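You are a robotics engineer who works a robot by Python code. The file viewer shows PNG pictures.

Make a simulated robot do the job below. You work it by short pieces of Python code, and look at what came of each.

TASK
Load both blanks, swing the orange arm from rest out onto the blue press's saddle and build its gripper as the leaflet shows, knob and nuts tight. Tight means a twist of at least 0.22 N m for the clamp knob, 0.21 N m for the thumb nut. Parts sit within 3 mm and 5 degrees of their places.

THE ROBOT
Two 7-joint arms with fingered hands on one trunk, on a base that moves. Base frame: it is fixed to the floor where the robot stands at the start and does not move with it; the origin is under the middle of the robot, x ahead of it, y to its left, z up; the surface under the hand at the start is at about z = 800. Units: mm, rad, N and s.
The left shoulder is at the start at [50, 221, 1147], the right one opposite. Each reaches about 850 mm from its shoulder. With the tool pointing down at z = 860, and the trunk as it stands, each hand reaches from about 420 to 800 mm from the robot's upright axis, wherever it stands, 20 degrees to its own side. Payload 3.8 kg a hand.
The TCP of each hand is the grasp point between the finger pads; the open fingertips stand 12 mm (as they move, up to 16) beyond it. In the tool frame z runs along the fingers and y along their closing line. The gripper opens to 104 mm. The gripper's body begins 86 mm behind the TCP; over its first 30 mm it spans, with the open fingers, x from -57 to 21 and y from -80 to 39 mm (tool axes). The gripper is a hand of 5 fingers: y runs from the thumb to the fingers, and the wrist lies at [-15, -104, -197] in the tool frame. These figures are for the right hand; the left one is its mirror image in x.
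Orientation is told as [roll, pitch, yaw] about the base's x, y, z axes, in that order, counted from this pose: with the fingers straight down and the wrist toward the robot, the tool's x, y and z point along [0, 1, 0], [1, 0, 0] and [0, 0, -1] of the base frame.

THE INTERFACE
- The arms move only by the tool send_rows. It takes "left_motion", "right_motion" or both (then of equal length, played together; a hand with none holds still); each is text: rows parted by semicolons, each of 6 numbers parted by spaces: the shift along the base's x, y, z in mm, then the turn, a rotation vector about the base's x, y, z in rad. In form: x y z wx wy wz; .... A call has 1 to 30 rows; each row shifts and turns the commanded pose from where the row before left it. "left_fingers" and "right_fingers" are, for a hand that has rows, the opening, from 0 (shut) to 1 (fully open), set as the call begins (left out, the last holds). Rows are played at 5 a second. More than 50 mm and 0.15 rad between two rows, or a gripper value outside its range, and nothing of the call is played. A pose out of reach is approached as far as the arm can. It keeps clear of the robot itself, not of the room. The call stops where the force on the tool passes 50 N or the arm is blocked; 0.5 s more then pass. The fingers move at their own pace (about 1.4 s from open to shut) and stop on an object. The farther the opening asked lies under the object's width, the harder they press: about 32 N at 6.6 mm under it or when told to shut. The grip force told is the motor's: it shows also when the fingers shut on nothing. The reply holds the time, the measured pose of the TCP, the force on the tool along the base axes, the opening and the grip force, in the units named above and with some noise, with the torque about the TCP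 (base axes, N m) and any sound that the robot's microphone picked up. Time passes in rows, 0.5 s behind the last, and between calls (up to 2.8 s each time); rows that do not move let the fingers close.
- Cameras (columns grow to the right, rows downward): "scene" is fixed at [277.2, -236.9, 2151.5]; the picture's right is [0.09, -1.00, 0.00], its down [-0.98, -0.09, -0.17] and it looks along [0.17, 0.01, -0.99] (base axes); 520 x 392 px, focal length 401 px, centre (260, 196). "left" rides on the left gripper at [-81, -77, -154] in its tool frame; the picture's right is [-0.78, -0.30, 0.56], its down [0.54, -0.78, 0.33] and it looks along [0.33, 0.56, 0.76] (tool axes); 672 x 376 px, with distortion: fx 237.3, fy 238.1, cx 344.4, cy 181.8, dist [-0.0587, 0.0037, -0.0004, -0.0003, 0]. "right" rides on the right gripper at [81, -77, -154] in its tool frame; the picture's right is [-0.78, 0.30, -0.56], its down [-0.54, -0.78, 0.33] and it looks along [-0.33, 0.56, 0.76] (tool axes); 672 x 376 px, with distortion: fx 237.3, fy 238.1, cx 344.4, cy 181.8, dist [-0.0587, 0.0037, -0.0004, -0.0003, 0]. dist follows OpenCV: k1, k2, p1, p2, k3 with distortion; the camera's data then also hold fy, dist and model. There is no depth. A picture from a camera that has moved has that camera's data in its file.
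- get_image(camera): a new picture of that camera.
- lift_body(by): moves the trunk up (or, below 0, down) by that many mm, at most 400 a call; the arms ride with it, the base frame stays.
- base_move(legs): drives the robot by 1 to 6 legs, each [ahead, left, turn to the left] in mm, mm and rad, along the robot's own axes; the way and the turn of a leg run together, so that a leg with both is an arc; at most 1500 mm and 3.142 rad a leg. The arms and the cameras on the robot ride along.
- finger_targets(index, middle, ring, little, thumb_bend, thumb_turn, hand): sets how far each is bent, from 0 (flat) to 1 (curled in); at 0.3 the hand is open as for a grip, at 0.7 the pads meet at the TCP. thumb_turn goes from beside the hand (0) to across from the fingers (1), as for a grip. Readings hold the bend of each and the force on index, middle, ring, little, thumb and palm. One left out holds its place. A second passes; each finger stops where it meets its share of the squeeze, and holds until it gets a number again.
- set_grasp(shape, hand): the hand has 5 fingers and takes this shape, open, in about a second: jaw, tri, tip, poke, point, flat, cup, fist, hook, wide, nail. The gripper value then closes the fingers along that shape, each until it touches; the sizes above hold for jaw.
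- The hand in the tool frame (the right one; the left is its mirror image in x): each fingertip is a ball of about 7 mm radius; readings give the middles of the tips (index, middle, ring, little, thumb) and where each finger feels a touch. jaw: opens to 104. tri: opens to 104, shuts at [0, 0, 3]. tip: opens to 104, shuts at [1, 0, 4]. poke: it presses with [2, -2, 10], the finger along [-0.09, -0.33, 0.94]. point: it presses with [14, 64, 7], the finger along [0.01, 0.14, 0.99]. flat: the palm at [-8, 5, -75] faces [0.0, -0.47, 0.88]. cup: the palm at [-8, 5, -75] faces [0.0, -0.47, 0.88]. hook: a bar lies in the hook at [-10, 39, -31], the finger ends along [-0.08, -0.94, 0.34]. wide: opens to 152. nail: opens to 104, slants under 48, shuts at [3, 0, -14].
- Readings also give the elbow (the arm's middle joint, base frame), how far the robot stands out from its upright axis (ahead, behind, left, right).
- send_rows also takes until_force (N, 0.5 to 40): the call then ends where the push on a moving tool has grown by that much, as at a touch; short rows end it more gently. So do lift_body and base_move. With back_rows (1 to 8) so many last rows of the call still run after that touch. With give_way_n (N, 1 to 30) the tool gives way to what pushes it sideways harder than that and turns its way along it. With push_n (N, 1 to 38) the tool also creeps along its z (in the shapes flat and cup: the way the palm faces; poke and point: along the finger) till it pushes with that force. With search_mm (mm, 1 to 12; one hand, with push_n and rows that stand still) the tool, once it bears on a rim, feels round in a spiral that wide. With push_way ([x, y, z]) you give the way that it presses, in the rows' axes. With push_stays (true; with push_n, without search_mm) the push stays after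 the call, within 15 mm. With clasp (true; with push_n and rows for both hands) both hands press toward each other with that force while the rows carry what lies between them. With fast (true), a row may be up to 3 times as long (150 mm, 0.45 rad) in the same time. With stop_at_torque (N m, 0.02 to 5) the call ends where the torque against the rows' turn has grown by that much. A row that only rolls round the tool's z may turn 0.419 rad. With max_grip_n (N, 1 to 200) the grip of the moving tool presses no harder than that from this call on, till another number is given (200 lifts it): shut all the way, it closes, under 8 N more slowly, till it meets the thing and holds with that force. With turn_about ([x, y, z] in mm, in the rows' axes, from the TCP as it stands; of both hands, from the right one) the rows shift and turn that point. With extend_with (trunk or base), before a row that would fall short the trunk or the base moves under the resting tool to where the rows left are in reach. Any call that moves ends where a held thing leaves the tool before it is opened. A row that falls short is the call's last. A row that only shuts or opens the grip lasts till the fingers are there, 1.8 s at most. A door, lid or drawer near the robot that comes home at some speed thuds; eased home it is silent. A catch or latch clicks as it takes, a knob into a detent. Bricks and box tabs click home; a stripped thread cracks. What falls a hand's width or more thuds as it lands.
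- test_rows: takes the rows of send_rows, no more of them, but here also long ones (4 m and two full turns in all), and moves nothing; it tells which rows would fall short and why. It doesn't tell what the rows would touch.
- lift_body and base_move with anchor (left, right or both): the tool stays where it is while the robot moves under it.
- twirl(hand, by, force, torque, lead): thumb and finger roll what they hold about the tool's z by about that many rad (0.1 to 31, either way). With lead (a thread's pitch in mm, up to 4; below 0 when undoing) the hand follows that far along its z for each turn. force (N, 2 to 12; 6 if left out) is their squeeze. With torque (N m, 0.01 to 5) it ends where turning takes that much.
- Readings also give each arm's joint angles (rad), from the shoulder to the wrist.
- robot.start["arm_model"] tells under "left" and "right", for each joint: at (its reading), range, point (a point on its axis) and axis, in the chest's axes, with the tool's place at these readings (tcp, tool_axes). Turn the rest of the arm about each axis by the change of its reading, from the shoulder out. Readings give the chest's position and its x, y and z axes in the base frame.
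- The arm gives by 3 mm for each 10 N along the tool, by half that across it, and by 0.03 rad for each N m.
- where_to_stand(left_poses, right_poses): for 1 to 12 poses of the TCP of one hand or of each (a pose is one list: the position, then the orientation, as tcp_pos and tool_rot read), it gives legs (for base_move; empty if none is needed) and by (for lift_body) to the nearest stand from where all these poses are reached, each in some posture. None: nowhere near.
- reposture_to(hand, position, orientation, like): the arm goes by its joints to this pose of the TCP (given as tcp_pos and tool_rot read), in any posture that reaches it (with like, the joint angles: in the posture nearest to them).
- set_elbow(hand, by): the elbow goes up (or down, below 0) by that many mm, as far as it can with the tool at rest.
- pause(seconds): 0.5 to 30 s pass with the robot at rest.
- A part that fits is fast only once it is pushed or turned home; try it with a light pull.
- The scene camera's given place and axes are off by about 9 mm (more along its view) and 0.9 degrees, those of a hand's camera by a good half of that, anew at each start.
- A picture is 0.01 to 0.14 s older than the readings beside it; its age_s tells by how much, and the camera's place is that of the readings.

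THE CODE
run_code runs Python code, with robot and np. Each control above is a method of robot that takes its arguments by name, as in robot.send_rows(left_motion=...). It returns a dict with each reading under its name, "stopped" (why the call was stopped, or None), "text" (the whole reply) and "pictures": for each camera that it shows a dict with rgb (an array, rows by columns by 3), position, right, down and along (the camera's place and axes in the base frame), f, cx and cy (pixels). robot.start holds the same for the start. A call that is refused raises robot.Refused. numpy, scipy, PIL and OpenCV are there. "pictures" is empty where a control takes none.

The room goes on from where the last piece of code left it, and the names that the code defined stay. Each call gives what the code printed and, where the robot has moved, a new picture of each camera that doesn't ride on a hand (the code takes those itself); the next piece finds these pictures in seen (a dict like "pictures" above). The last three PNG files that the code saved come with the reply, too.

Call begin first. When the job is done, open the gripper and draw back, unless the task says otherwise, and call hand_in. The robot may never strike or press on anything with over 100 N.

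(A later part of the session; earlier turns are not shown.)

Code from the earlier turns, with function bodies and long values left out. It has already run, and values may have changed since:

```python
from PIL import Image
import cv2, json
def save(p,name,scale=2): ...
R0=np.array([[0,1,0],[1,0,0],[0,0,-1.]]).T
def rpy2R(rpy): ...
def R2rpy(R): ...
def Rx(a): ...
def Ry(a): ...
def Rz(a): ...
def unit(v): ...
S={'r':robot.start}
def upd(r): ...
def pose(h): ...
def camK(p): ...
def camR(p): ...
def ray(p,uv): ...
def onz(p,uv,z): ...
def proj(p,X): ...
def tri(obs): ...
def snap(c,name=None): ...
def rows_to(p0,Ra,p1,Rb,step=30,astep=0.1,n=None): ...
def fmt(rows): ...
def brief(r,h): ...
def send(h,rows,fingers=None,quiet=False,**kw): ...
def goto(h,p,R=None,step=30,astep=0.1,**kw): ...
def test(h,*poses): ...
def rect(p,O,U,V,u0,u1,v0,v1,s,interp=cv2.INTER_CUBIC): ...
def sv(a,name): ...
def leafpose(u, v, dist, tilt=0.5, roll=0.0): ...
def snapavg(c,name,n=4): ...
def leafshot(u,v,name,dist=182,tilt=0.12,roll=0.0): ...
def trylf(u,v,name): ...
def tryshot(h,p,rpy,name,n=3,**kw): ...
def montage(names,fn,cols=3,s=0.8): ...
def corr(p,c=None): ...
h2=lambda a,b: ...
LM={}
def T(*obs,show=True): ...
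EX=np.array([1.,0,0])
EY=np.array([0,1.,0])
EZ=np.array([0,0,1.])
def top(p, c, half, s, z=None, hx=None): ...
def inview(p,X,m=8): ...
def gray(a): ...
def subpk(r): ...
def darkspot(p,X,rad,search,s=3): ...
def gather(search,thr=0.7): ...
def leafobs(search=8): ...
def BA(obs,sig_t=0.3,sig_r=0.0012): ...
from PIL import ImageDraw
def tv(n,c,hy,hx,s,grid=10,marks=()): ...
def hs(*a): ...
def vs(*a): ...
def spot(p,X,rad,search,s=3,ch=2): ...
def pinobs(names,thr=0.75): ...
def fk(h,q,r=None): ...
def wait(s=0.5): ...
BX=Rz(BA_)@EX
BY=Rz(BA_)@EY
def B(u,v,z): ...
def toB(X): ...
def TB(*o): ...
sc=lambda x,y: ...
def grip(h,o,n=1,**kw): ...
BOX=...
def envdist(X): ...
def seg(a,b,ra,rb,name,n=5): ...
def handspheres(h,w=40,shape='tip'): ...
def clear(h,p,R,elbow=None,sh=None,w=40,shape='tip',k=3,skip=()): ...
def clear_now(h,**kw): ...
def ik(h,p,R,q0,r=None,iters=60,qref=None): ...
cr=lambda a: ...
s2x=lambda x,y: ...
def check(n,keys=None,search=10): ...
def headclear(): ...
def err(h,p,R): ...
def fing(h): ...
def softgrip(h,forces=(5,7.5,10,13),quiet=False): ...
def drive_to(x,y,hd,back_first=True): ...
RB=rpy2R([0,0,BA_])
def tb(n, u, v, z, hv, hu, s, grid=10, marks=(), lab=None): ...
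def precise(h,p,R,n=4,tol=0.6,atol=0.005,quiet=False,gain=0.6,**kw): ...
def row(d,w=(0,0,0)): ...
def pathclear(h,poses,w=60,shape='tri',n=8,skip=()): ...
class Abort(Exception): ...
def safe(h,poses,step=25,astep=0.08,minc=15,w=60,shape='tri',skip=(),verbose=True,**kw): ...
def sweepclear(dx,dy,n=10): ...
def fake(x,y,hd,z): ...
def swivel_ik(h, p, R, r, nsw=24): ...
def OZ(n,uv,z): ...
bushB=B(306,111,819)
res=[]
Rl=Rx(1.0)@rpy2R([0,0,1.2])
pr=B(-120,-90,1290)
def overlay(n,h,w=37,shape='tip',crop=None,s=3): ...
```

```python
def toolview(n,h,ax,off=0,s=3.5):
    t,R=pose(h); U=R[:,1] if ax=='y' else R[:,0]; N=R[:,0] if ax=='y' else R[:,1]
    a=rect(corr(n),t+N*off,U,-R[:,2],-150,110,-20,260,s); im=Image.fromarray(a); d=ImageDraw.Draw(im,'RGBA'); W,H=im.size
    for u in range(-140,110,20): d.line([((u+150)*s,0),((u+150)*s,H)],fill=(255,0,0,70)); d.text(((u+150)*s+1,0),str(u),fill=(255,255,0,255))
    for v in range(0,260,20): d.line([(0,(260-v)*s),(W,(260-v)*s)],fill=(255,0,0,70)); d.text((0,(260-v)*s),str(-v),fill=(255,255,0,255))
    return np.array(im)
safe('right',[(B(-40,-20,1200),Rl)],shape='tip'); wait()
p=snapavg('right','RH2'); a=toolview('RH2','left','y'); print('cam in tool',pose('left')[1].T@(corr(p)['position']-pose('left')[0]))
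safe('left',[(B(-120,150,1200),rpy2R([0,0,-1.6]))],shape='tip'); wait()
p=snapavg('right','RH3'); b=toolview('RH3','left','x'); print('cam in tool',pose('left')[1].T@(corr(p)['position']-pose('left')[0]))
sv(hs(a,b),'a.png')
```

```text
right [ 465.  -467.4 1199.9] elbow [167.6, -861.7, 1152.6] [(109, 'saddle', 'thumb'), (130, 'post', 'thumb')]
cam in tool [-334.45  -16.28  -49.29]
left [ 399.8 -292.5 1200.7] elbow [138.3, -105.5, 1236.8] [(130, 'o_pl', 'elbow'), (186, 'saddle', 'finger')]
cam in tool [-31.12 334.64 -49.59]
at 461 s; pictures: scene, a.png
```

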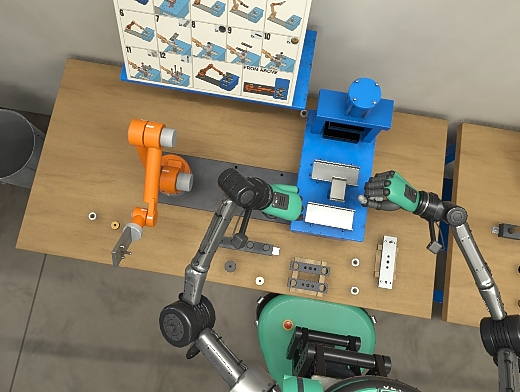

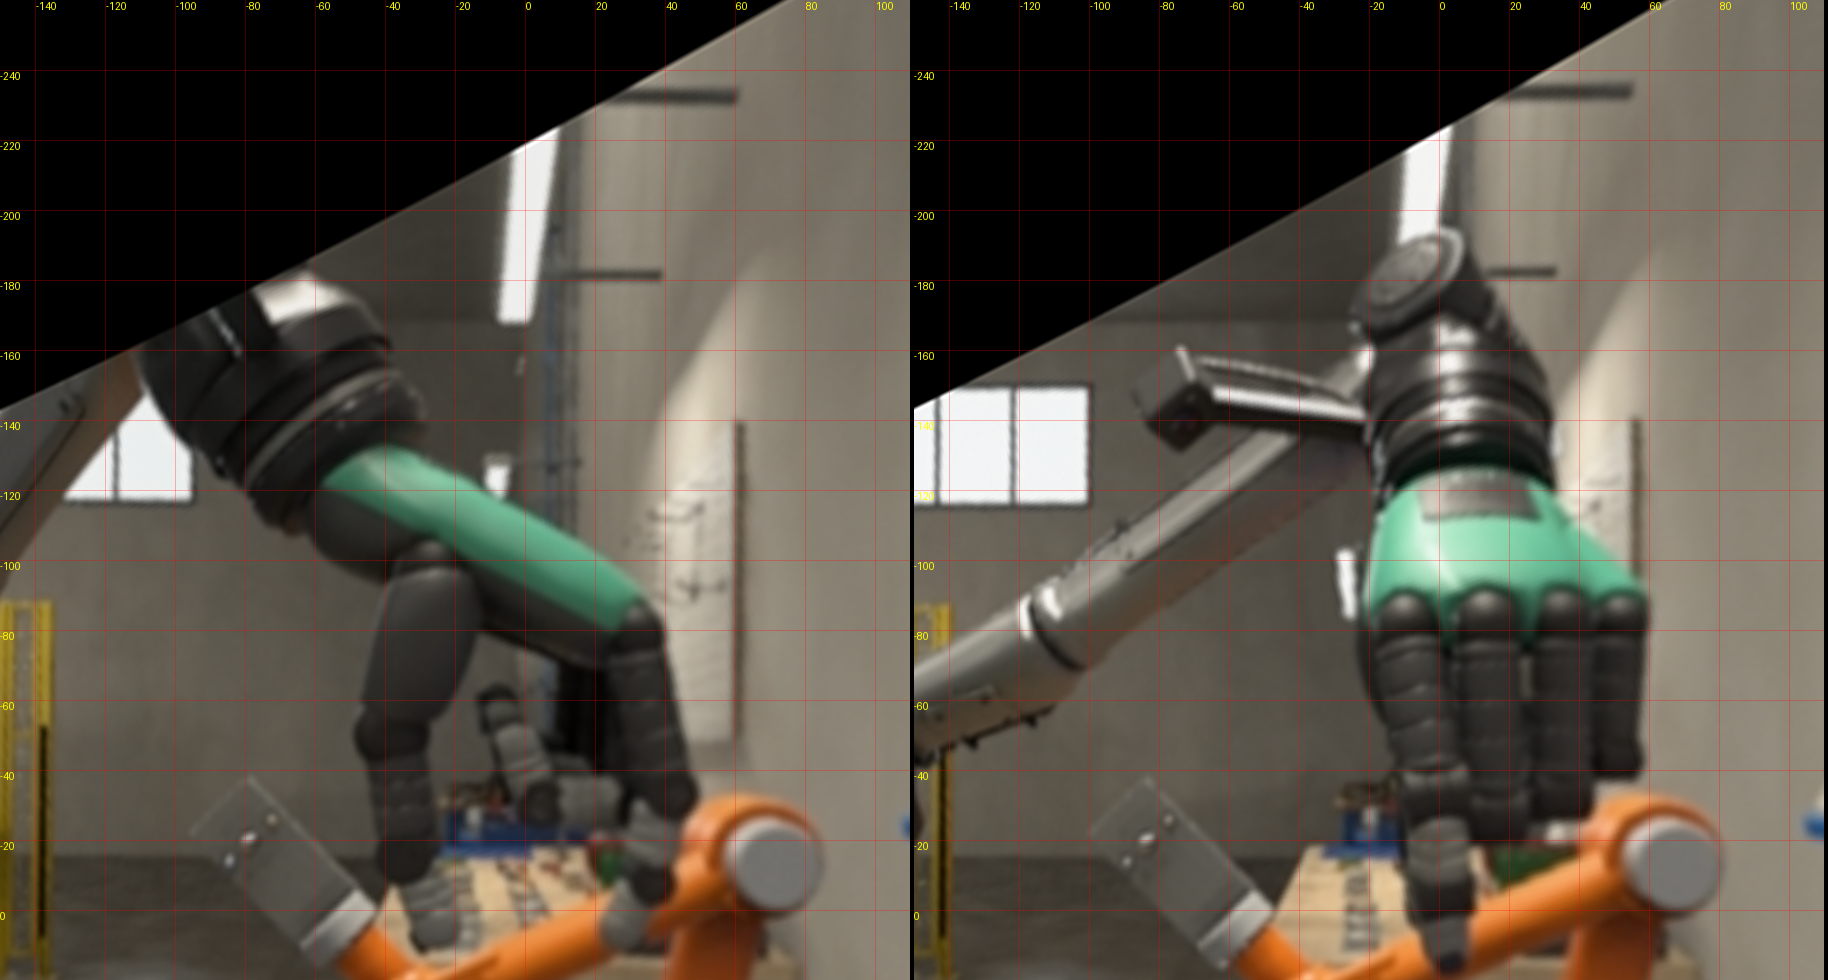

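```python
def handspheres(h,w=40,shape='tip'):
    s=[];y=w/2+7.5; e=y-26
    act={'tip':[(0,9)],'tri':[(9,9),(-9,-12)],'jaw':[(6,9),(-11,-12),(-28,-31),(-43,-47)],'fist':[]}[shape]
    for xt,xk in act:
        s+=seg([xt,y+9-0.15*e,-8],[(xt+xk)/2,40+0.5*e,-33],7.5,9.5,'finger',3)+seg([(xt+xk)/2,40+0.5*e,-33],[xk,30,-80],9.5,10,'finger',5)
    for x in (9,-12,-31,-47)[len(act):]:
        s+=seg([x,25,-30 if x>-40 else -42],[x,28,-80],9.5,10,'knuckle',5)+seg([x,22,-30 if x>-40 else -42],[x*0.8,2,-31 if x>-40 else -42],9,8,'knuckle',3)
    if shape!='fist': s+=seg([0,-y-8+0.1*e,-15],[4,-38-0.5*e,-50],8.5,11,'thumb',4)
    s+=seg([4,-38-0.5*e,-50],[7,-30-0.2*e,-75],11,16,'thumb',3)+seg([7,-30,-75],[7,-27,-98],16,14,'thumb',3)
    for x0,x1 in ((6,0),(-12,-8),(-28,-16),(-43,-22)): s+=seg([x0,18,-84],[x1,-45,-117],14,18,'palm',6)
    s+=seg([-12,-55,-137],[-15,-104,-197],33,34,'wrist',5)+[(np.array([-15,-104,-197.]),47,'wrist')]
    s+=[(np.array([85,-82,-162.]),22,'cam')]+seg([75,-85,-168],[10,-72,-155],9,9,'cam',5)
    C=np.array([a[0] for a in s],float)
    if h=='left': C[:,0]*=-1
    return C,np.array([a[1] for a in s]),[a[2] for a in s]
res=[]
for h in('left','right'):
  for yaw in np.arange(-2.4,0.5,0.15):
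    for tilt in np.arange(-0.9,1.21,0.15):
      for lean in (-0.2,0):
        R_=Rz(yaw)@Rx(tilt)@Ry(lean)@R0
        c=clear(h,bushB,R_,w=38,k=3,skip=('plate',))
        c=[x for x in c if not (x[1]=='table' and x[2] in('finger','thumb'))]
        res.append((c[0][0],h,round(float(yaw),2),round(float(tilt),2),lean,c[:2],toB(bushB+R_@np.array([15 if h=='left' else -15,-104,-197]))))
for h in('left','right'):
  for lean in (-0.2,0):
    for x in sorted([x for x in res if x[1]==h and x[4]==lean],key=lambda x:-x[0])[:7]: print(x)
```

```text
(18, 'left', -1.35, 0.3, -0.2, [(18, 'body', 'palm'), (21, 'leg1', 'palm')], array([231.71, 236.38, 988.14]))
(17, 'left', -1.5, 0.3, -0.2, [(17, 'leg1', 'palm'), (18, 'body', 'palm')], array([251.28, 246.08, 988.14]))
(16, 'left', -1.2, 0.3, -0.2, [(16, 'body', 'palm'), (25, 'leg1', 'palm')], array([213.81, 223.87, 988.14]))
(14, 'left', -1.05, 0.3, -0.2, [(14, 'body', 'palm'), (22, 'bed', 'cam')], array([197.97, 208.83, 988.14]))
(13, 'left', -1.05, 0.15, -0.2, [(13, 'leg1', 'palm'), (20, 'bed', 'cam')], array([219.45, 222.93, 991.72]))
(12, 'left', -1.95, 0.45, -0.2, [(12, 'body', 'finger'), (12, 'leg1', 'wrist')], array([291.87, 264.23, 980.77]))
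(11, 'left', -1.65, 0.3, -0.2, [(11, 'leg1', 'palm'), (17, 'body', 'finger')], array([272.08, 252.74, 988.14]))
(16, 'left', -1.5, 0.3, 0, [(16, 'body', 'palm'), (23, 'bed', 'wrist')], array([ 248.91,  208.38, 1011.63]))
(16, 'left', -1.35, 0.3, 0, [(16, 'bed', 'wrist'), (16, 'body', 'palm')], array([ 235.  ,  198.76, 1011.63]))
(15, 'left', -1.65, 0.3, 0, [(15, 'body', 'palm'), (21, 'leg1', 'palm')], array([ 264.11,  215.82, 1011.63]))
(14, 'left', -1.35, 0.15, 0, [(14, 'leg1', 'palm'), (19, 'wall', 'knuckle')], array([ 263.13,  206.87, 1016.03]))
(13, 'left', -1.8, 0.3, 0, [(13, 'body', 'finger'), (13, 'leg1', 'wrist')], array([ 280.24,  220.9 , 1011.63]))
(10, 'left', -1.5, 0.15, 0, [(10, 'leg1', 'wrist'), (21, 'wall', 'knuckle')], array([ 277.94,  212.2 , 1016.03]))
(10, 'left', -1.2, 0.15, 0, [(10, 'bed', 'cam'), (17, 'leg1', 'palm')], array([ 249.29,  199.39, 1016.03]))
(20, 'right', -0.9, -0.15, -0.2, [(20, 'body', 'palm'), (20, 'leg1', 'palm')], array([219.97, 223.33, 991.72]))
(17, 'right', -0.75, -0.15, -0.2, [(17, 'body', 'palm'), (22, 'leg1', 'palm')], array([204.15, 209.22, 991.72]))
(16, 'right', -1.05, -0.15, -0.2, [(16, 'leg1', 'palm'), (21, 'body', 'palm')], array([237.73, 234.93, 991.72]))
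(15, 'right', -0.6, -0.15, -0.2, [(15, 'body', 'palm'), (21, 'bed', 'wrist')], array([190.62, 192.89, 991.72]))
(11, 'right', -2.1, 0.75, -0.2, [(11, 'body', 'finger'), (12, 'leg1', 'thumb')], array([255.16, 294.92, 934.93]))
(11, 'right', -0.6, -0.3, -0.2, [(11, 'leg1', 'palm'), (28, 'body', 'palm')], array([203.83, 214.93, 988.14]))
(11, 'right', -0.45, -0.3, -0.2, [(11, 'leg1', 'palm'), (24, 'body', 'palm')], array([189.44, 198.49, 988.14]))
(18, 'right', -0.9, -0.15, 0, [(18, 'leg1', 'thumb'), (21, 'bed', 'wrist')], array([ 247.45,  198.19, 1016.03]))
(14, 'right', -0.75, -0.15, 0, [(14, 'bed', 'wrist'), (21, 'leg1', 'palm')], array([ 235.08,  188.46, 1016.03]))
(11, 'right', -1.05, 0.0, 0, [(11, 'bed', 'wrist'), (12, 'body', 'palm')], array([ 236.39,  189.71, 1016.  ]))
(10, 'right', -0.3, -0.3, 0, [(10, 'leg1', 'palm'), (12, 'bed', 'wrist')], array([ 215.41,  178.34, 1011.63]))
(9, 'right', -1.2, 0.0, 0, [(9, 'wall', 'cam'), (12, 'body', 'palm')], array([ 248.93,  199.23, 1016.  ]))
(9, 'right', -0.6, -0.3, 0, [(9, 'leg1', 'palm'), (22, 'wall', 'finger')], array([ 239.35,  202.11, 1011.63]))
(9, 'right', -0.45, -0.3, 0, [(9, 'leg1', 'palm'), (19, 'bed', 'wrist')], array([ 226.49,  191.12, 1011.63]))
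at 461 s; pictures: none, as the robot has not moved
```

```python
Rg=Rz(-1.4)@Rx(0.3)@Ry(-0.1)@R0
print(clear('left',bushB,Rg,w=38,k=6))
for x,y,hd,z in [(-10,-330,-1.15,1110),(-10,-400,-1.0,1110),(-10,-330,-1.15,1160),(-10,-280,-1.3,1130)]:
    f=fake(x,y,hd,z); sols=swivel_ik('left',bushB,Rg,f,16); print(x,y,hd,z,len(sols))
    for q,pts in sols[:6]: print('   ',q,toB(pts[3]),clear('left',bushB,Rg,pts[3],pts[1],w=38,k=1,skip=('body','leg1','bed','table','wall')))
# approach directions
for dv in [(-1,0.3,0.3),(-1,0.6,0.3),(-1,1,0.5),(-0.5,0.5,1),(-1,0.6,0.8),(0,0,1),(-0.6,1,0.3)]:
    d=unit(dv); d=d[0]*BX+d[1]*BY+d[2]*EZ
    print(dv,[clear('left',bushB+d*s,Rg,w=38,k=1,skip=('table',))[0][:2] for s in (10,20,40,60,90,130,180)])
```

```text
[(17, 'body', 'palm'), (24, 'leg1', 'palm'), (29, 'wall', 'knuckle'), (33, 'bed', 'wrist'), (36, 'table', 'thumb'), (55, 'colL', 'wrist')]
-10 -330 -1.15 1110 13
    [ 0.68  1.84 -1.25  1.16 -0.02  0.63  1.29] [ -48.36  280.39 1152.71] [(55, 'colL', 'wrist')]
    [ 1.4   0.6   1.68  1.16 -0.47 -1.66 -2.12] [ -32.77   35.46 1019.35] [(-38, 'post', 'elbow')]
    [-0.32  1.06  0.9   1.16 -1.54  1.09  1.87] [-82.51 295.84 986.19] [(46, 'rack', 'elbow')]
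    [ 0.79  0.64  1.31  1.16 -2.8   1.68  1.47] [-62.88 110.91 926.75] [(-3, 'blankA', 'upper')]
    [-0.94  1.24  1.03  1.16  2.12 -0.82 -1.37] [ -72.2   316.26 1058.69] [(55, 'colL', 'wrist')]
    [ 0.31  1.89 -1.06  1.16 -2.84 -0.65 -2.03] [ -41.2   258.87 1171.81] [(55, 'colL', 'wrist')]
-10 -400 -1.0 1110 15
    [ 1.02  1.7  -1.33  1.07 -0.4   0.75  1.44] [ -66.94  271.34 1114.87] [(55, 'colL', 'wrist')]
    [-0.14  1.9  -0.67  1.07 -2.76 -0.74 -2.1 ] [ -46.29  224.64 1167.37] [(55, 'colL', 'wrist')]
    [ 1.4   0.57  1.63  1.07 -0.45 -1.68 -2.13] [ -28.84   29.74 1018.09] [(-45, 'post', 'elbow')]
    [-0.24  1.19  0.66  1.07 -1.34  1.05  1.75] [ -87.06  273.47 1010.55] [(55, 'colL', 'wrist')]
    [ 0.89  0.63  1.23  1.07 -2.84  1.7   1.39] [-57.38  89.83 940.45] [(-29, 'blankA', 'upper')]
    [-0.95  1.39  0.93  1.07  2.32 -0.84 -1.53] [ -77.17  282.63 1074.73] [(55, 'colL', 'wrist')]
-10 -330 -1.15 1160 14
    [ 0.8   1.68 -1.4   1.03 -0.08  0.61  1.27] [ -43.84  281.91 1160.36] [(55, 'colL', 'wrist')]
    [ 2.62  1.25  2.53  1.03 -2.35 -0.71 -2.3 ] [ -24.46  221.56 1200.12] [(46, 'shelf', 'fore')]
    [ 1.24  0.61  1.76  1.03 -0.41 -1.53 -2.13] [ -44.95   60.93 1050.45] [(-19, 'saddle', 'elbow')]
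    [-0.24  1.06  0.68  1.03 -1.5   0.99  1.78] [ -82.67  291.81 1028.22] [(55, 'colL', 'wrist')]
    [ 0.71  0.62  1.33  1.03 -2.81  1.55  1.4 ] [-75.16 124.07 974.  ] [(-8, 'blankA', 'elbow')]
    [-0.75  1.31  0.64  1.03  2.28 -0.73 -1.51] [ -64.46  306.95 1099.75] [(55, 'colL', 'wrist')]
-10 -280 -1.3 1130 14
    [ 0.57  1.88 -1.4   1.14  0.37  0.61  1.07] [ -33.09  266.58 1182.5 ] [(55, 'colL', 'wrist')]
    [ 2.77  1.12  2.09  1.14 -1.96 -0.83 -2.42] [ -17.37  181.77 1205.07] [(42, 'shelf', 'fore')]
    [ 1.32  0.7   1.78  1.14 -0.46 -1.6  -2.12] [ -39.99   48.16 1033.09] [(-29, 'saddle', 'elbow')]
    [-0.37  0.94  1.05  1.14 -1.67  1.1   1.88] [-82.09 297.73 985.22] [(45, 'rack', 'elbow')]
    [ 0.68  0.67  1.46  1.14 -2.82  1.63  1.46] [-69.76 121.02 942.11] [(-2, 'blankA', 'elbow')]
    [-0.92  1.11  1.04  1.14  2.02 -0.81 -1.33] [ -68.49  326.64 1060.49] [(55, 'colL', 'wrist')]
(-1, 0.3, 0.3) [(9, 'body'), (1, 'body'), (-10, 'body'), (-12, 'body'), (-6, 'body'), (5, 'body'), (19, 'body')]
(-1, 0.6, 0.3) [(11, 'body'), (5, 'body'), (-2, 'body'), (0, 'body'), (14, 'body'), (34, 'body'), (58, 'bed')]
(-1, 1, 0.5) [(13, 'body'), (10, 'body'), (7, 'body'), (13, 'body'), (29, 'body'), (56, 'bed'), (69, 'shelf')]
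(-0.5, 0.5, 1) [(15, 'body'), (12, 'body'), (7, 'body'), (5, 'bed'), (0, 'bed'), (8, 'bed'), (-25, 'shelf')]
(-1, 0.6, 0.8) [(12, 'body'), (7, 'body'), (-2, 'body'), (-1, 'body'), (7, 'body'), (17, 'bed'), (31, 'bed')]
(0, 0, 1) [(17, 'body'), (17, 'body'), (7, 'bed'), (3, 'bed'), (12, 'bed'), (-8, 'shelf'), (-58, 'shelf')]
(-0.6, 1, 0.3) [(15, 'body'), (14, 'body'), (16, 'body'), (15, 'leg1'), (27, 'leg1'), (50, 'leg1'), (78, 'shelf')]
at 461 s; pictures: none, as the robot has not moved
```

```python
def ringspot(p,X,ro,ri,search=6,s=4):
    a=gray(top(p,X,search+ro+3,s)); n=int((ro+3)*s)
    yy,xx=np.mgrid[-n:n+1,-n:n+1]; rr=np.hypot(xx,yy)/s
    t=np.where(rr<ri,0.3,np.where(rr<ro,1,0.5)).astype(np.float32); t=cv2.GaussianBlur(t,(0,0),s*0.7)
    mx,dx,dy=subpk(cv2.matchTemplate(a,t,cv2.TM_CCOEFF_NORMED))
    return mx,X-EY*dx/s-EX*dy/s
for k,ns in (('bushL',['L3','L4','L5','L8','L9','L10','L11','Lx','R27']),('bush1',['R2','R8','R9','R10','R20','R21','R24','L20','L22','L23']),('bush2',['R8','R9','R12','R7','L23'])):
    X=LM[k].copy(); X[2]=822; X=onz(corr(ns[0]),proj(corr(ns[0]),LM[k]),822); o=[]
    for n in ns:
        mx,Y=ringspot(corr(n),X,12,7,9)
        if mx>0.7: o.append((corr(n),proj(corr(n),Y)))
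    X,e=tri(o); LM[k]=X; print(k,X,toB(X),len(o),np.abs(e).max())
def side(n,c,hw,z0,z1,s=10):
    p=corr(n); d=np.array(c)-p['position']; d[2]=0; d=unit(d); U=np.cross(d,EZ)
    a=rect(p,np.r_[c[:2],0],U,EZ,-hw,hw,z0,z1,s); im=Image.fromarray(a); dr=ImageDraw.Draw(im,'RGBA'); W,H=im.size
    for u in range(-int(hw//5*5),int(hw),5): dr.line([((u+hw)*s,0),((u+hw)*s,H)],fill=(255,0,0,60)); dr.text(((u+hw)*s,0),str(u),fill=(255,255,0,255))
    for z in range(int(np.ceil(z0/5)*5),int(z1),5): dr.line([(0,(z1-z)*s),(W,(z1-z)*s)],fill=(255,0,0,60)); dr.text((0,(z1-z)*s),str(z),fill=(255,255,0,255))
    return np.array(im)
sv(vs(hs(side('R27',LM['bushL'],22,785,840),side('R27',LM['nutL'],22,785,840),side('L5',LM['knob'],25,785,840)),hs(tv('R27',LM['bushL'],22,22,10,5),tv('R27',LM['nutL'],22,22,10,5),tv('R8',LM['knob'],25,25,10,5))),'a.png')
```

```text
bushL [379.5  315.67 821.42] [-172.88  755.45  821.42] 9 0.8
bush1 [ 320.33 -569.02  818.06] [-178.81 -131.19  818.06] 10 1.9
bush2 [ 229.84 -572.72  819.23] [-268.92 -140.33  819.23] 5 1.1
at 461 s; pictures: a.png
```

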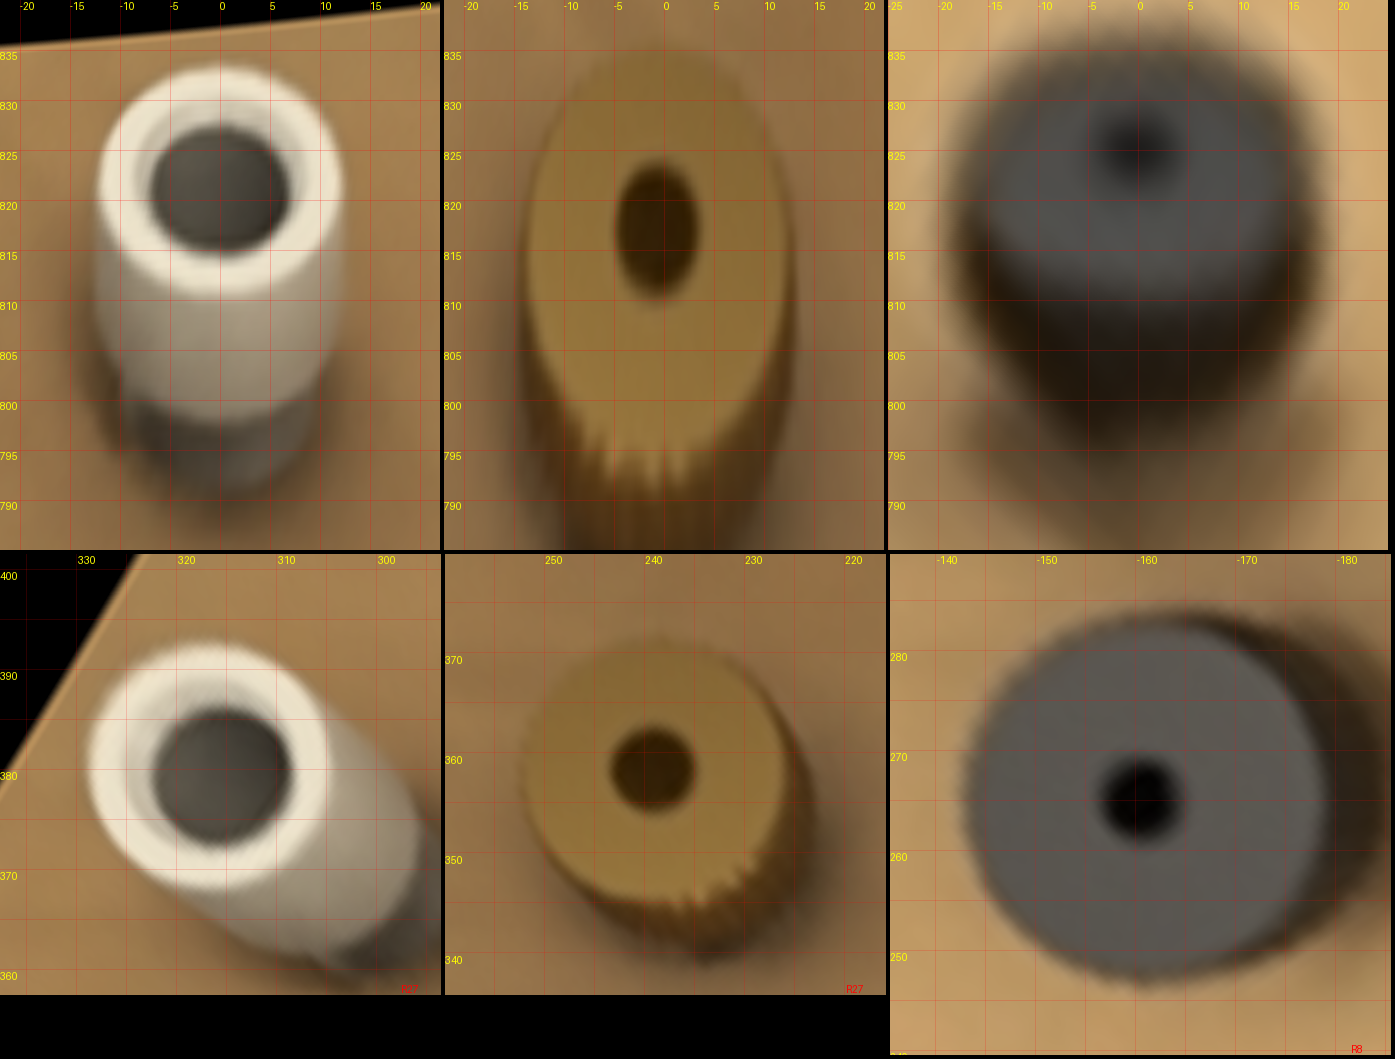

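```python
safe('right',[(B(-130,-150,1300),Rl),(B(-230,-330,1330),rpy2R([0,0,0.2]))],shape='fist')
safe('left',[(B(-40,200,1200),rpy2R([0,0,-1.4]))],shape='tip')
def bm(legs,anchor=None):
    kw={'anchor':anchor} if anchor else {}
    r=upd(robot.base_move(legs=legs,**kw)); print('base',r['robot x, y, heading'],'stop',r['stopped'],'| L',pose('left')[0],r['left_elbow'],clear_now('left',k=2),'| R',pose('right')[0],clear_now('right',k=1),headclear()); return r
bm([[0,0,-0.55]],'left')
bm([[0,0,-0.5]],'left')
```

```text
right [ 367.6 -590.4 1301.7] elbow [95.7, -987.0, 1190.4] [(273, 'cyl', 'knuckle'), (292, 'saddle', 'knuckle')]
right [ 258.8 -765.3 1331.8] elbow [46.4, -1044.8, 1339.0] [(442, 'saddle', 'knuckle'), (448, 'blankA', 'knuckle')]
left [ 477.9 -246.7 1199.7] elbow [176.3, -133.8, 1255.3] [(136, 'shelf', 'knuckle'), (139, 'o_pl', 'elbow')]
base [-59.6, -550.3, -0.604] stop None | L [ 476.1 -242.  1198.9] [144.8, -113.3, 1425.2] [(139, 'shelf', 'knuckle'), (166, 'leaf1', 'knuckle')] | R [ 102.  -898.3 1331. ] [(532, 'table2', 'finger')] [(337, 'table'), (345, 'bed')]
base [-58.8, -549.7, -0.882] stop None | L [ 476.  -243.4 1198.7] [145.5, -156.5, 1436.9] [(138, 'shelf', 'knuckle'), (166, 'leaf1', 'knuckle')] | R [   1.2 -929.8 1330.6] [(546, 'table2', 'finger')] [(334, 'table'), (337, 'bed')]
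at 477 s; pictures: scene
```

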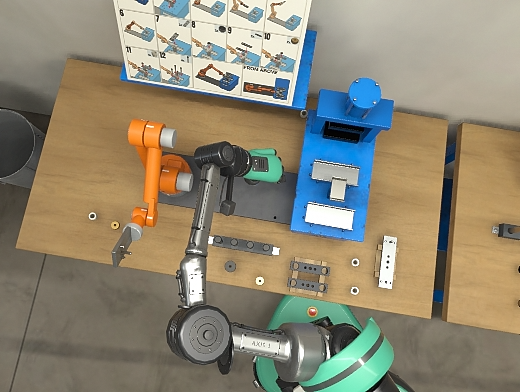

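```python
def bmto(x,y,anchor=None):
    x0,y0,h0=S['r']['robot x, y, heading']; d=Rz(-h0)@np.array([x-x0,y-y0,0]); return bm([[float(d[0]),float(d[1]),0]],anchor)
safe('left',[(B(30,200,1180),rpy2R([0,0,-1.4]))],shape='tip')
r=bmto(-40,-400,'left'); print(r['left_joint angles'])
r=bm([[0,0,-0.22]],'left'); print(r['left_joint angles']); print([l for l in r['text'].split('\n') if 'left_' not in l and 'right_' not in l])
```

```text
left [ 548.9 -251.7 1180.6] elbow [214.8, -150.4, 1381.8] [(64, 'shelf', 'knuckle'), (92, 'leaf1', 'knuckle')]
base [-45.2, -401.1, -0.88] stop None | L [ 548.6 -251.5 1180.7] [246.7, -8.2, 1396.2] [(65, 'shelf', 'knuckle'), (93, 'leaf1', 'knuckle')] | R [  19.3 -779.6 1330.3] [(547, 'table2', 'finger')] [(309, 'rack'), (329, 'bed')]
[1.107, 2.22, -1.192, 1.806, 2.393, -1.114, -1.042]
base [-44.0, -399.1, -1.104] stop None | L [ 548.3 -249.4 1180.3] [234.4, -43.4, 1398.5] [(65, 'shelf', 'knuckle'), (93, 'leaf1', 'knuckle')] | R [ -64.4 -782.9 1330.7] [(572, 'table2', 'finger')] [(311, 'rack'), (326, 'bed')]
[1.227, 2.55, -1.379, 1.84, 2.443, -1.161, -1.148]
['time: 484.3', 'trunk travel left (down, up): [-385.0, 72.0]', 'robot x, y, heading: [-44.0, -399.1, -1.104]', 'stands out: [377.0, 372.0, 697.0, 561.0]', 'chest position: [-54.0, -376.1, 1315.5]', 'chest axes: [[0.4542, -0.8908, -0.0148], [0.8909, 0.4542, 0.0], [0.0068, -0.0132, 0.9999]]']
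at 484 s; pictures: scene
```

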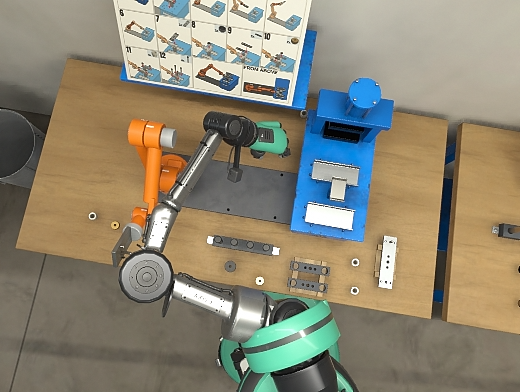

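```python
Rg=Rz(-1.4)@Rx(0.3)@Ry(-0.05)@R0
def st(h='left',**kw):
    r=S['r']; print(h,toB(pose(h)[0]),'elbowB',toB(np.array(r[h+'_elbow'])),'q',r[h+'_joint angles'],clear_now(h,k=3,**kw),'chest z',r['chest position'][2])
safe('left',[(B(30,200,1050),rpy2R([0,0,-1.4])),(B(70,210,930),Rz(-1.4)@Rx(0.15)@R0)],shape='tip',verbose=False); st()
safe('left',[(B(150,215,900),Rg)],shape='tip',verbose=False); st()
for i in range(3):
    r=upd(robot.lift_body(by=-50,anchor='left')); st(); print(r['stopped'],headclear(),clear_now('right',k=1))
    if clear_now('left',k=1)[0][0]<45: break
```

```text
left [ 68.73 211.31 930.1 ] elbowB [-238.41  387.58 1292.3 ] q [1.625, 2.313, -2.122, 1.628, 2.243, -0.684, -1.506] [(52, 'bed', 'finger'), (61, 'o_pl', 'elbow'), (67, 'body', 'finger')] chest z 1314.4
left [150.3  214.21 900.9 ] elbowB [-202.29  360.1  1245.6 ] q [1.902, 2.178, -2.293, 1.309, 2.353, -0.672, -1.77] [(60, 'bed', 'finger'), (63, 'shelf', 'wrist'), (66, 'o_el', 'fore')] chest z 1308.8
left [150.9  214.35 900.2 ] elbowB [-213.65  365.73 1219.9 ] q [1.77, 2.225, -2.101, 1.417, 2.311, -0.714, -1.672] [(60, 'bed', 'finger'), (63, 'o_pl', 'elbow'), (64, 'shelf', 'wrist')] chest z 1261.8
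None [(277, 'rack'), (277, 'table')] [(524, 'table2', 'finger')]
left [150.36 215.02 901.1 ] elbowB [-223.2   367.96 1197.1 ] q [1.651, 2.29, -1.901, 1.511, 2.316, -0.78, -1.599] [(54, 'o_pl', 'elbow'), (61, 'bed', 'finger'), (63, 'shelf', 'wrist')] chest z 1208.3
None [(227, 'table'), (249, 'rack')] [(480, 'table2', 'finger')]
left [150.15 215.11 901.3 ] elbowB [-233.56  360.22 1167.2 ] q [1.604, 2.353, -1.752, 1.562, 2.327, -0.857, -1.55] [(57, 'o_pl', 'elbow'), (61, 'bed', 'finger'), (63, 'shelf', 'wrist')] chest z 1160.1
None [(182, 'table'), (231, 'rack')] [(435, 'table2', 'finger')]
at 493 s; pictures: scene
```

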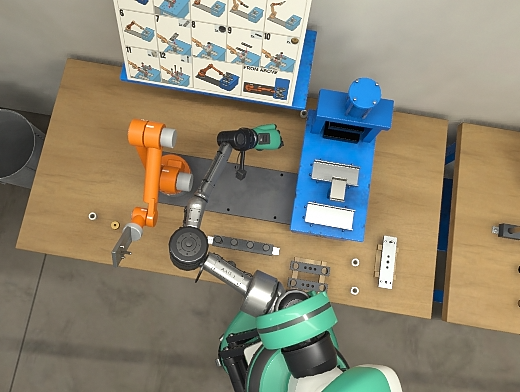

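```python
W=[B(235,205,860),B(272,165,842),B(296,128,840),B(306,111,838),B(306,111,819.5)]
print(pathclear('left',[(w_,Rg) for w_ in W],w=38,shape='tip',skip=('table',)))
test('left',*[(w_,Rg) for w_ in W])
safe('left',[(W[0],Rg)],shape='tip',w=38,verbose=False,step=15); st(w=38); wait()
p=snapavg('left','L32'); save(p,'a.png'); check('L32')
sv(tb('L32',290,130,822,80,70,5,marks=[(306,111,12)]),'b.png')
```

```text
[(52, 'leg1', 'knuckle'), (17, 'leg1', 'knuckle'), (12, 'body', 'finger'), (13, 'body', 'palm'), (16, 'body', 'palm')]
left hand would fall short: row 5 (row 5: joint 3, 5 at its end (1 is at the shoulder); short by 11.0 mm and 0.0 rad; another posture of the arm reaches the last pose; with extend_with the robot looks for a place from which the rows are in reach)
left fingertips at the last pose, as now bent (base frame): [[825.0, -382.0, 816.0], [813.0, -351.0, 866.0], [825.0, -346.0, 878.0], [833.0, -343.0, 888.0], [816.0, -330.0, 815.0]]
left [235.45 204.31 859.7 ] elbowB [-152.4   311.81 1135.5 ] q [1.792, 2.023, -1.943, 1.105, 2.409, -0.906, -1.691] [(52, 'leg1', 'knuckle'), (60, 'bed', 'finger'), (61, 'body', 'finger')] chest z 1159.6
L32 seen - map: [('b5', array([-0.2, -0.9]))]
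at 496 s; pictures: scene, a.png, b.png
```

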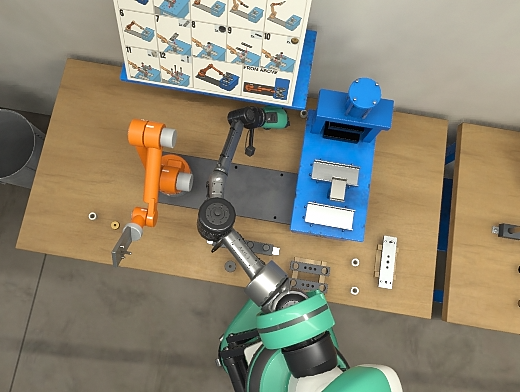

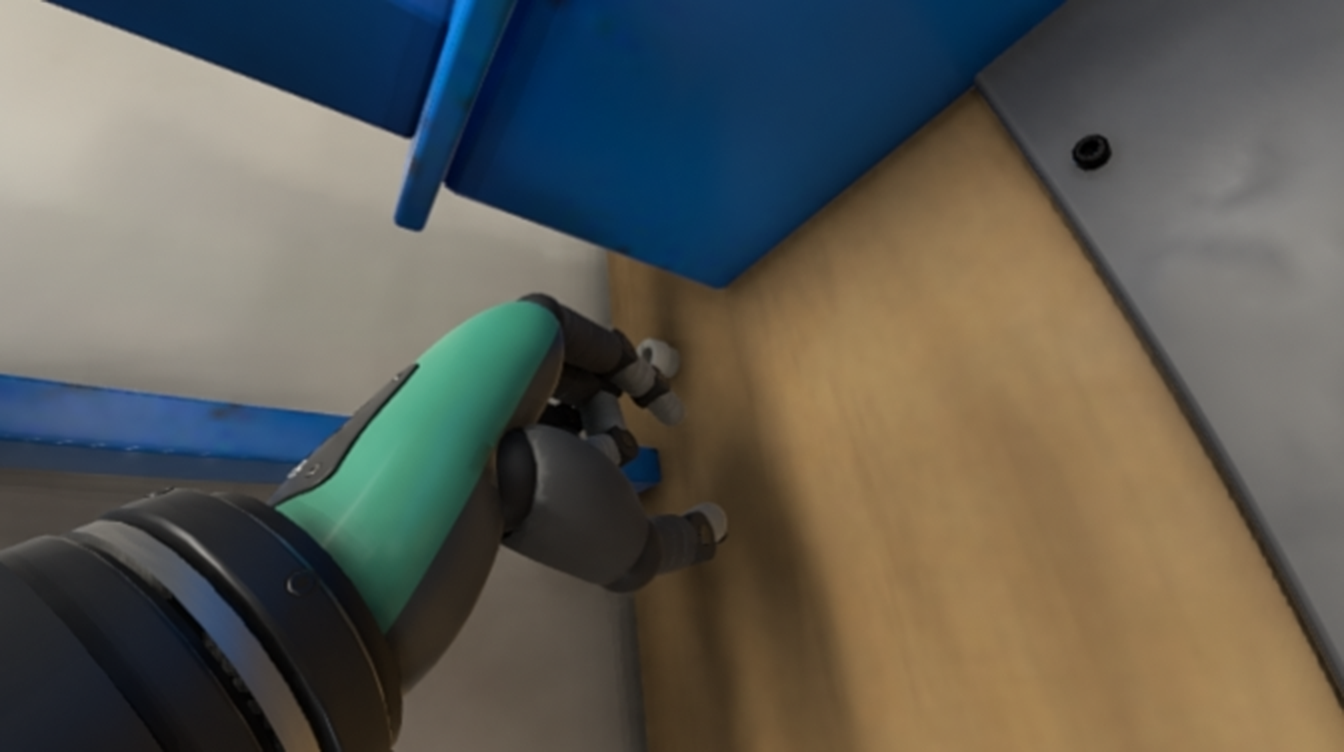

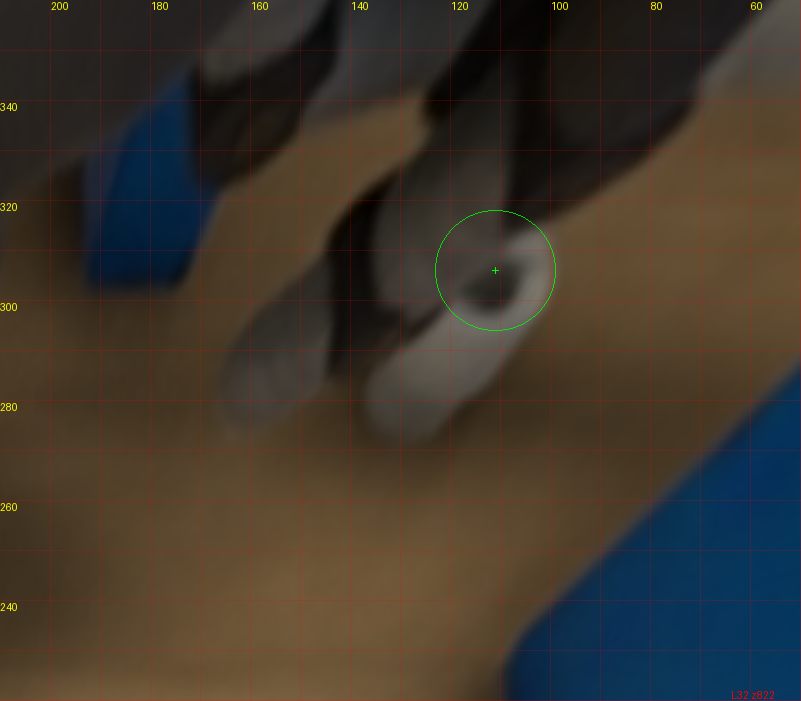

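```python
print(OZ('L32',(722,287),800))
r=upd(robot.lift_body(by=-40,anchor='left')); st(w=38); print(headclear())
r=upd(robot.set_elbow(hand='left',by=-50)); st(w=38)
test('left',*[(w_,Rg) for w_ in W[1:]])
```

```text
[248.02  87.06 800.  ]
left [235.73 204.63 860.5 ] elbowB [-155.7   314.92 1109.2 ] q [1.717, 2.082, -1.761, 1.164, 2.367, -0.97, -1.623] [(52, 'leg1', 'knuckle'), (59, 'bed', 'finger'), (61, 'body', 'finger')] chest z 1118.2
[(145, 'table'), (221, 'rack')]
left [234.95 206.08 859.9 ] elbowB [-163.22  310.16 1060.3 ] q [2.063, 2.124, -1.791, 1.169, 2.04, -1.108, -1.506] [(53, 'leg1', 'knuckle'), (61, 'bed', 'finger'), (63, 'body', 'finger')] chest z 1113.3
every row is in reach
left fingertips at the last pose, as now bent (base frame): [[824.0, -383.0, 817.0], [813.0, -352.0, 867.0], [825.0, -347.0, 879.0], [833.0, -344.0, 889.0], [816.0, -331.0, 815.0]]
at 498 s; pictures: scene
```

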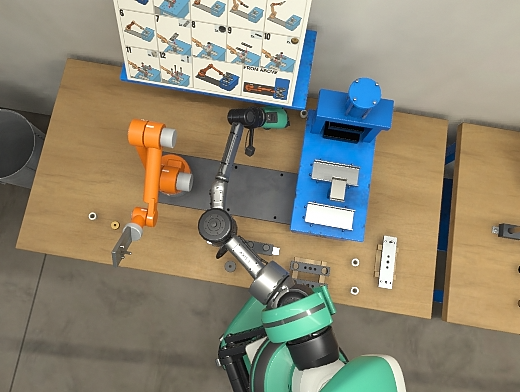

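```python
W=[B(272,167,842),B(298,131,840),B(306,113,838)]
for w_ in W:
    r=goto('left',w_,Rg,step=5,until_force=4,quiet=True); st(w=38,skip=('table',))
    if r['stopped']: break
wait(); p=snapavg('left','L33'); save(p,'a.png'); t=toB(pose('left')[0])
sv(tb('L33',300,115,822,45,45,9,grid=5,marks=[(306,111,12),(t[0],t[1])]),'b.png'); print(pose('left'))
```

```text
left [273.59 164.83 841.4 ] elbowB [-120.72  278.05 1063.4 ] q [2.138, 1.955, -1.948, 1.011, 2.11, -1.042, -1.532] [(16, 'leg1', 'knuckle'), (27, 'body', 'finger'), (41, 'bed', 'palm')] chest z 1113.5
left [296.93 131.57 840.7 ] elbowB [ -95.33  250.73 1074.3 ] q [2.19, 1.819, -2.08, 0.892, 2.213, -1.0, -1.552] [(16, 'body', 'finger'), (18, 'leg1', 'knuckle'), (27, 'bed', 'palm')] chest z 1113.5
left [305.52 113.76 837.7 ] elbowB [ -87.99  238.55 1076.8 ] q [2.199, 1.752, -2.155, 0.853, 2.271, -0.967, -1.552] [(17, 'body', 'palm'), (21, 'bed', 'palm'), (25, 'leg1', 'palm')] chest z 1112.3
(array([ 818.3, -353.3,  837.7]), array([[ 0.94,  0.16,  0.3 ],
       [ 0.16, -0.99,  0.  ],
       [ 0.3 ,  0.04, -0.95]]))
at 505 s; pictures: scene, a.png, b.png
```

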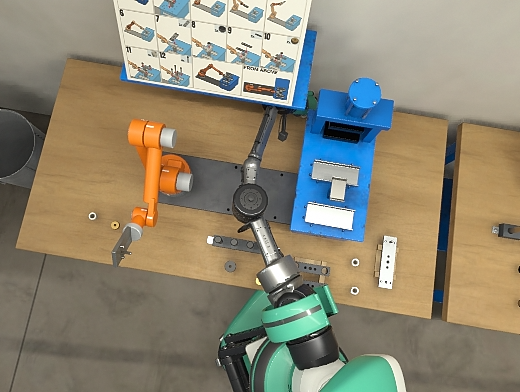

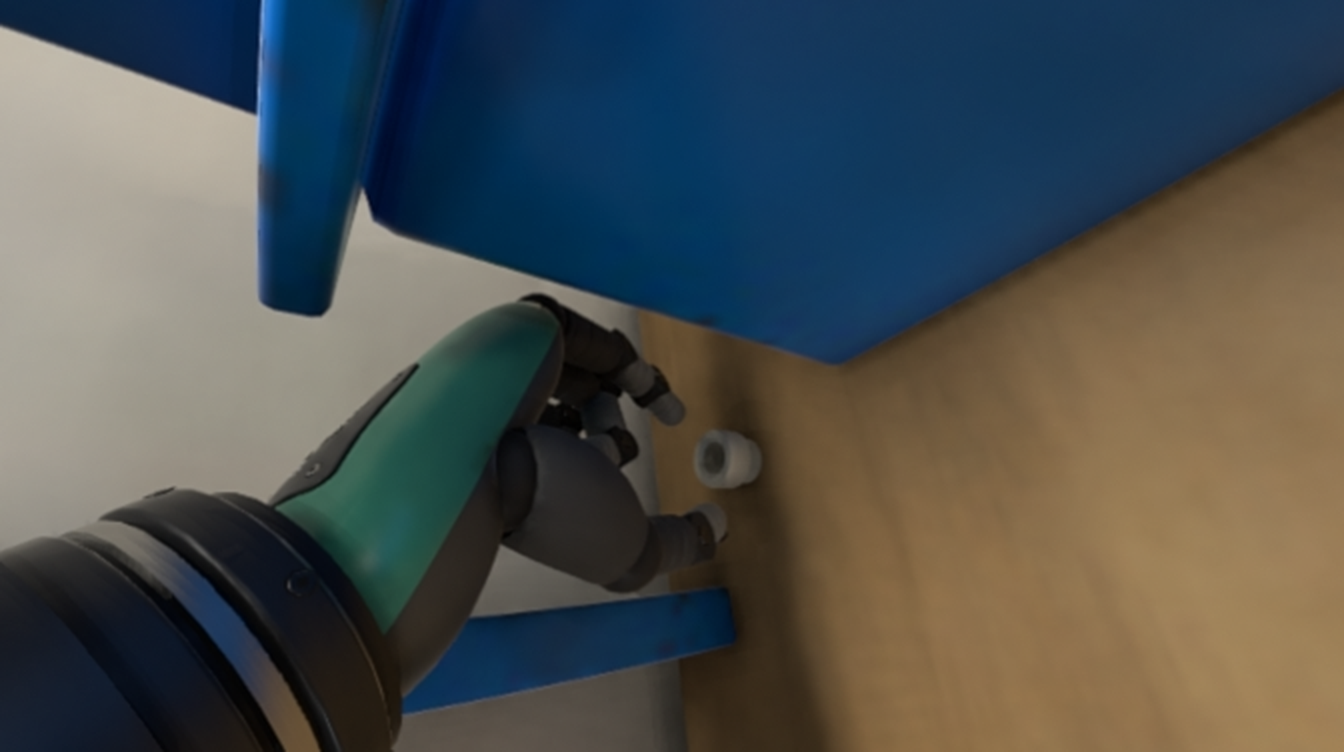

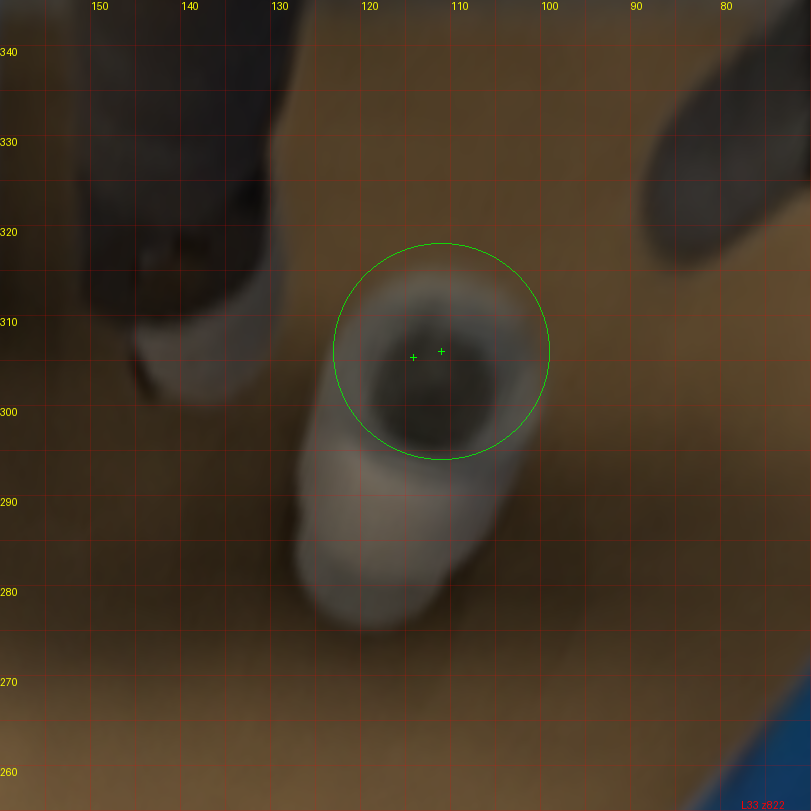

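```python
def tipview(n,h,extra=(),s=8,box=None):
    p=corr(n); t,R=pose(h); tips=np.array([x for x in S['r'][h+'_fingertips'] if x[2]>-35]); X=t+tips@R.T
    c=proj(p,t+R[:,2]*4); hw=box or 55
    x0,y0=int(c[0])-hw,int(c[1])-hw
    im=cv2.resize(p['rgb'][max(y0,0):y0+2*hw,x0:x0+2*hw],None,fx=s,fy=s,interpolation=cv2.INTER_CUBIC)
    if im.mean()<70: im=np.clip(im*1.7,0,255).astype(np.uint8)
    def draw(Q,col):
        uv=proj(p,np.array(Q)); cv2.polylines(im,[((uv-[x0,max(y0,0)]+0.5)*s).astype(np.int32)],True,col,1,cv2.LINE_AA)
    ks=np.linspace(0,6.283,32)
    for x in X:
        d=unit(x-p['position']); a=unit(np.cross(d,[0.3,0.2,1])); b=np.cross(d,a)
        draw([x+7.3*(a*np.cos(k)+b*np.sin(k)) for k in ks],(255,0,0))
    for c_,r_ in extra: draw([np.array(c_)+r_*(EX*np.cos(k)+EY*np.sin(k)) for k in ks],(0,255,0))
    return im
a=tipview('L33','left')
precise('left',B(302.5,111.4,819),Rg,step=3,until_force=3,n=2)
p=snapavg('left','L34'); t,R_=pose('left'); mid=t+R_[:,2]*3.5
sv(hs(a,tipview('L34','left',[(np.r_[mid[:2],822],12),(np.r_[mid[:2],800],10)])),'a.png')
```

```text
left at [ 814.7 -357.2  818. ] bench [301.94 109.93 818.  ] err [0.64 1.43 1.  ] [-4.13  2.03  1.09] F [0.22, 0.19, -0.24]
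at 510 s; pictures: scene, a.png
```

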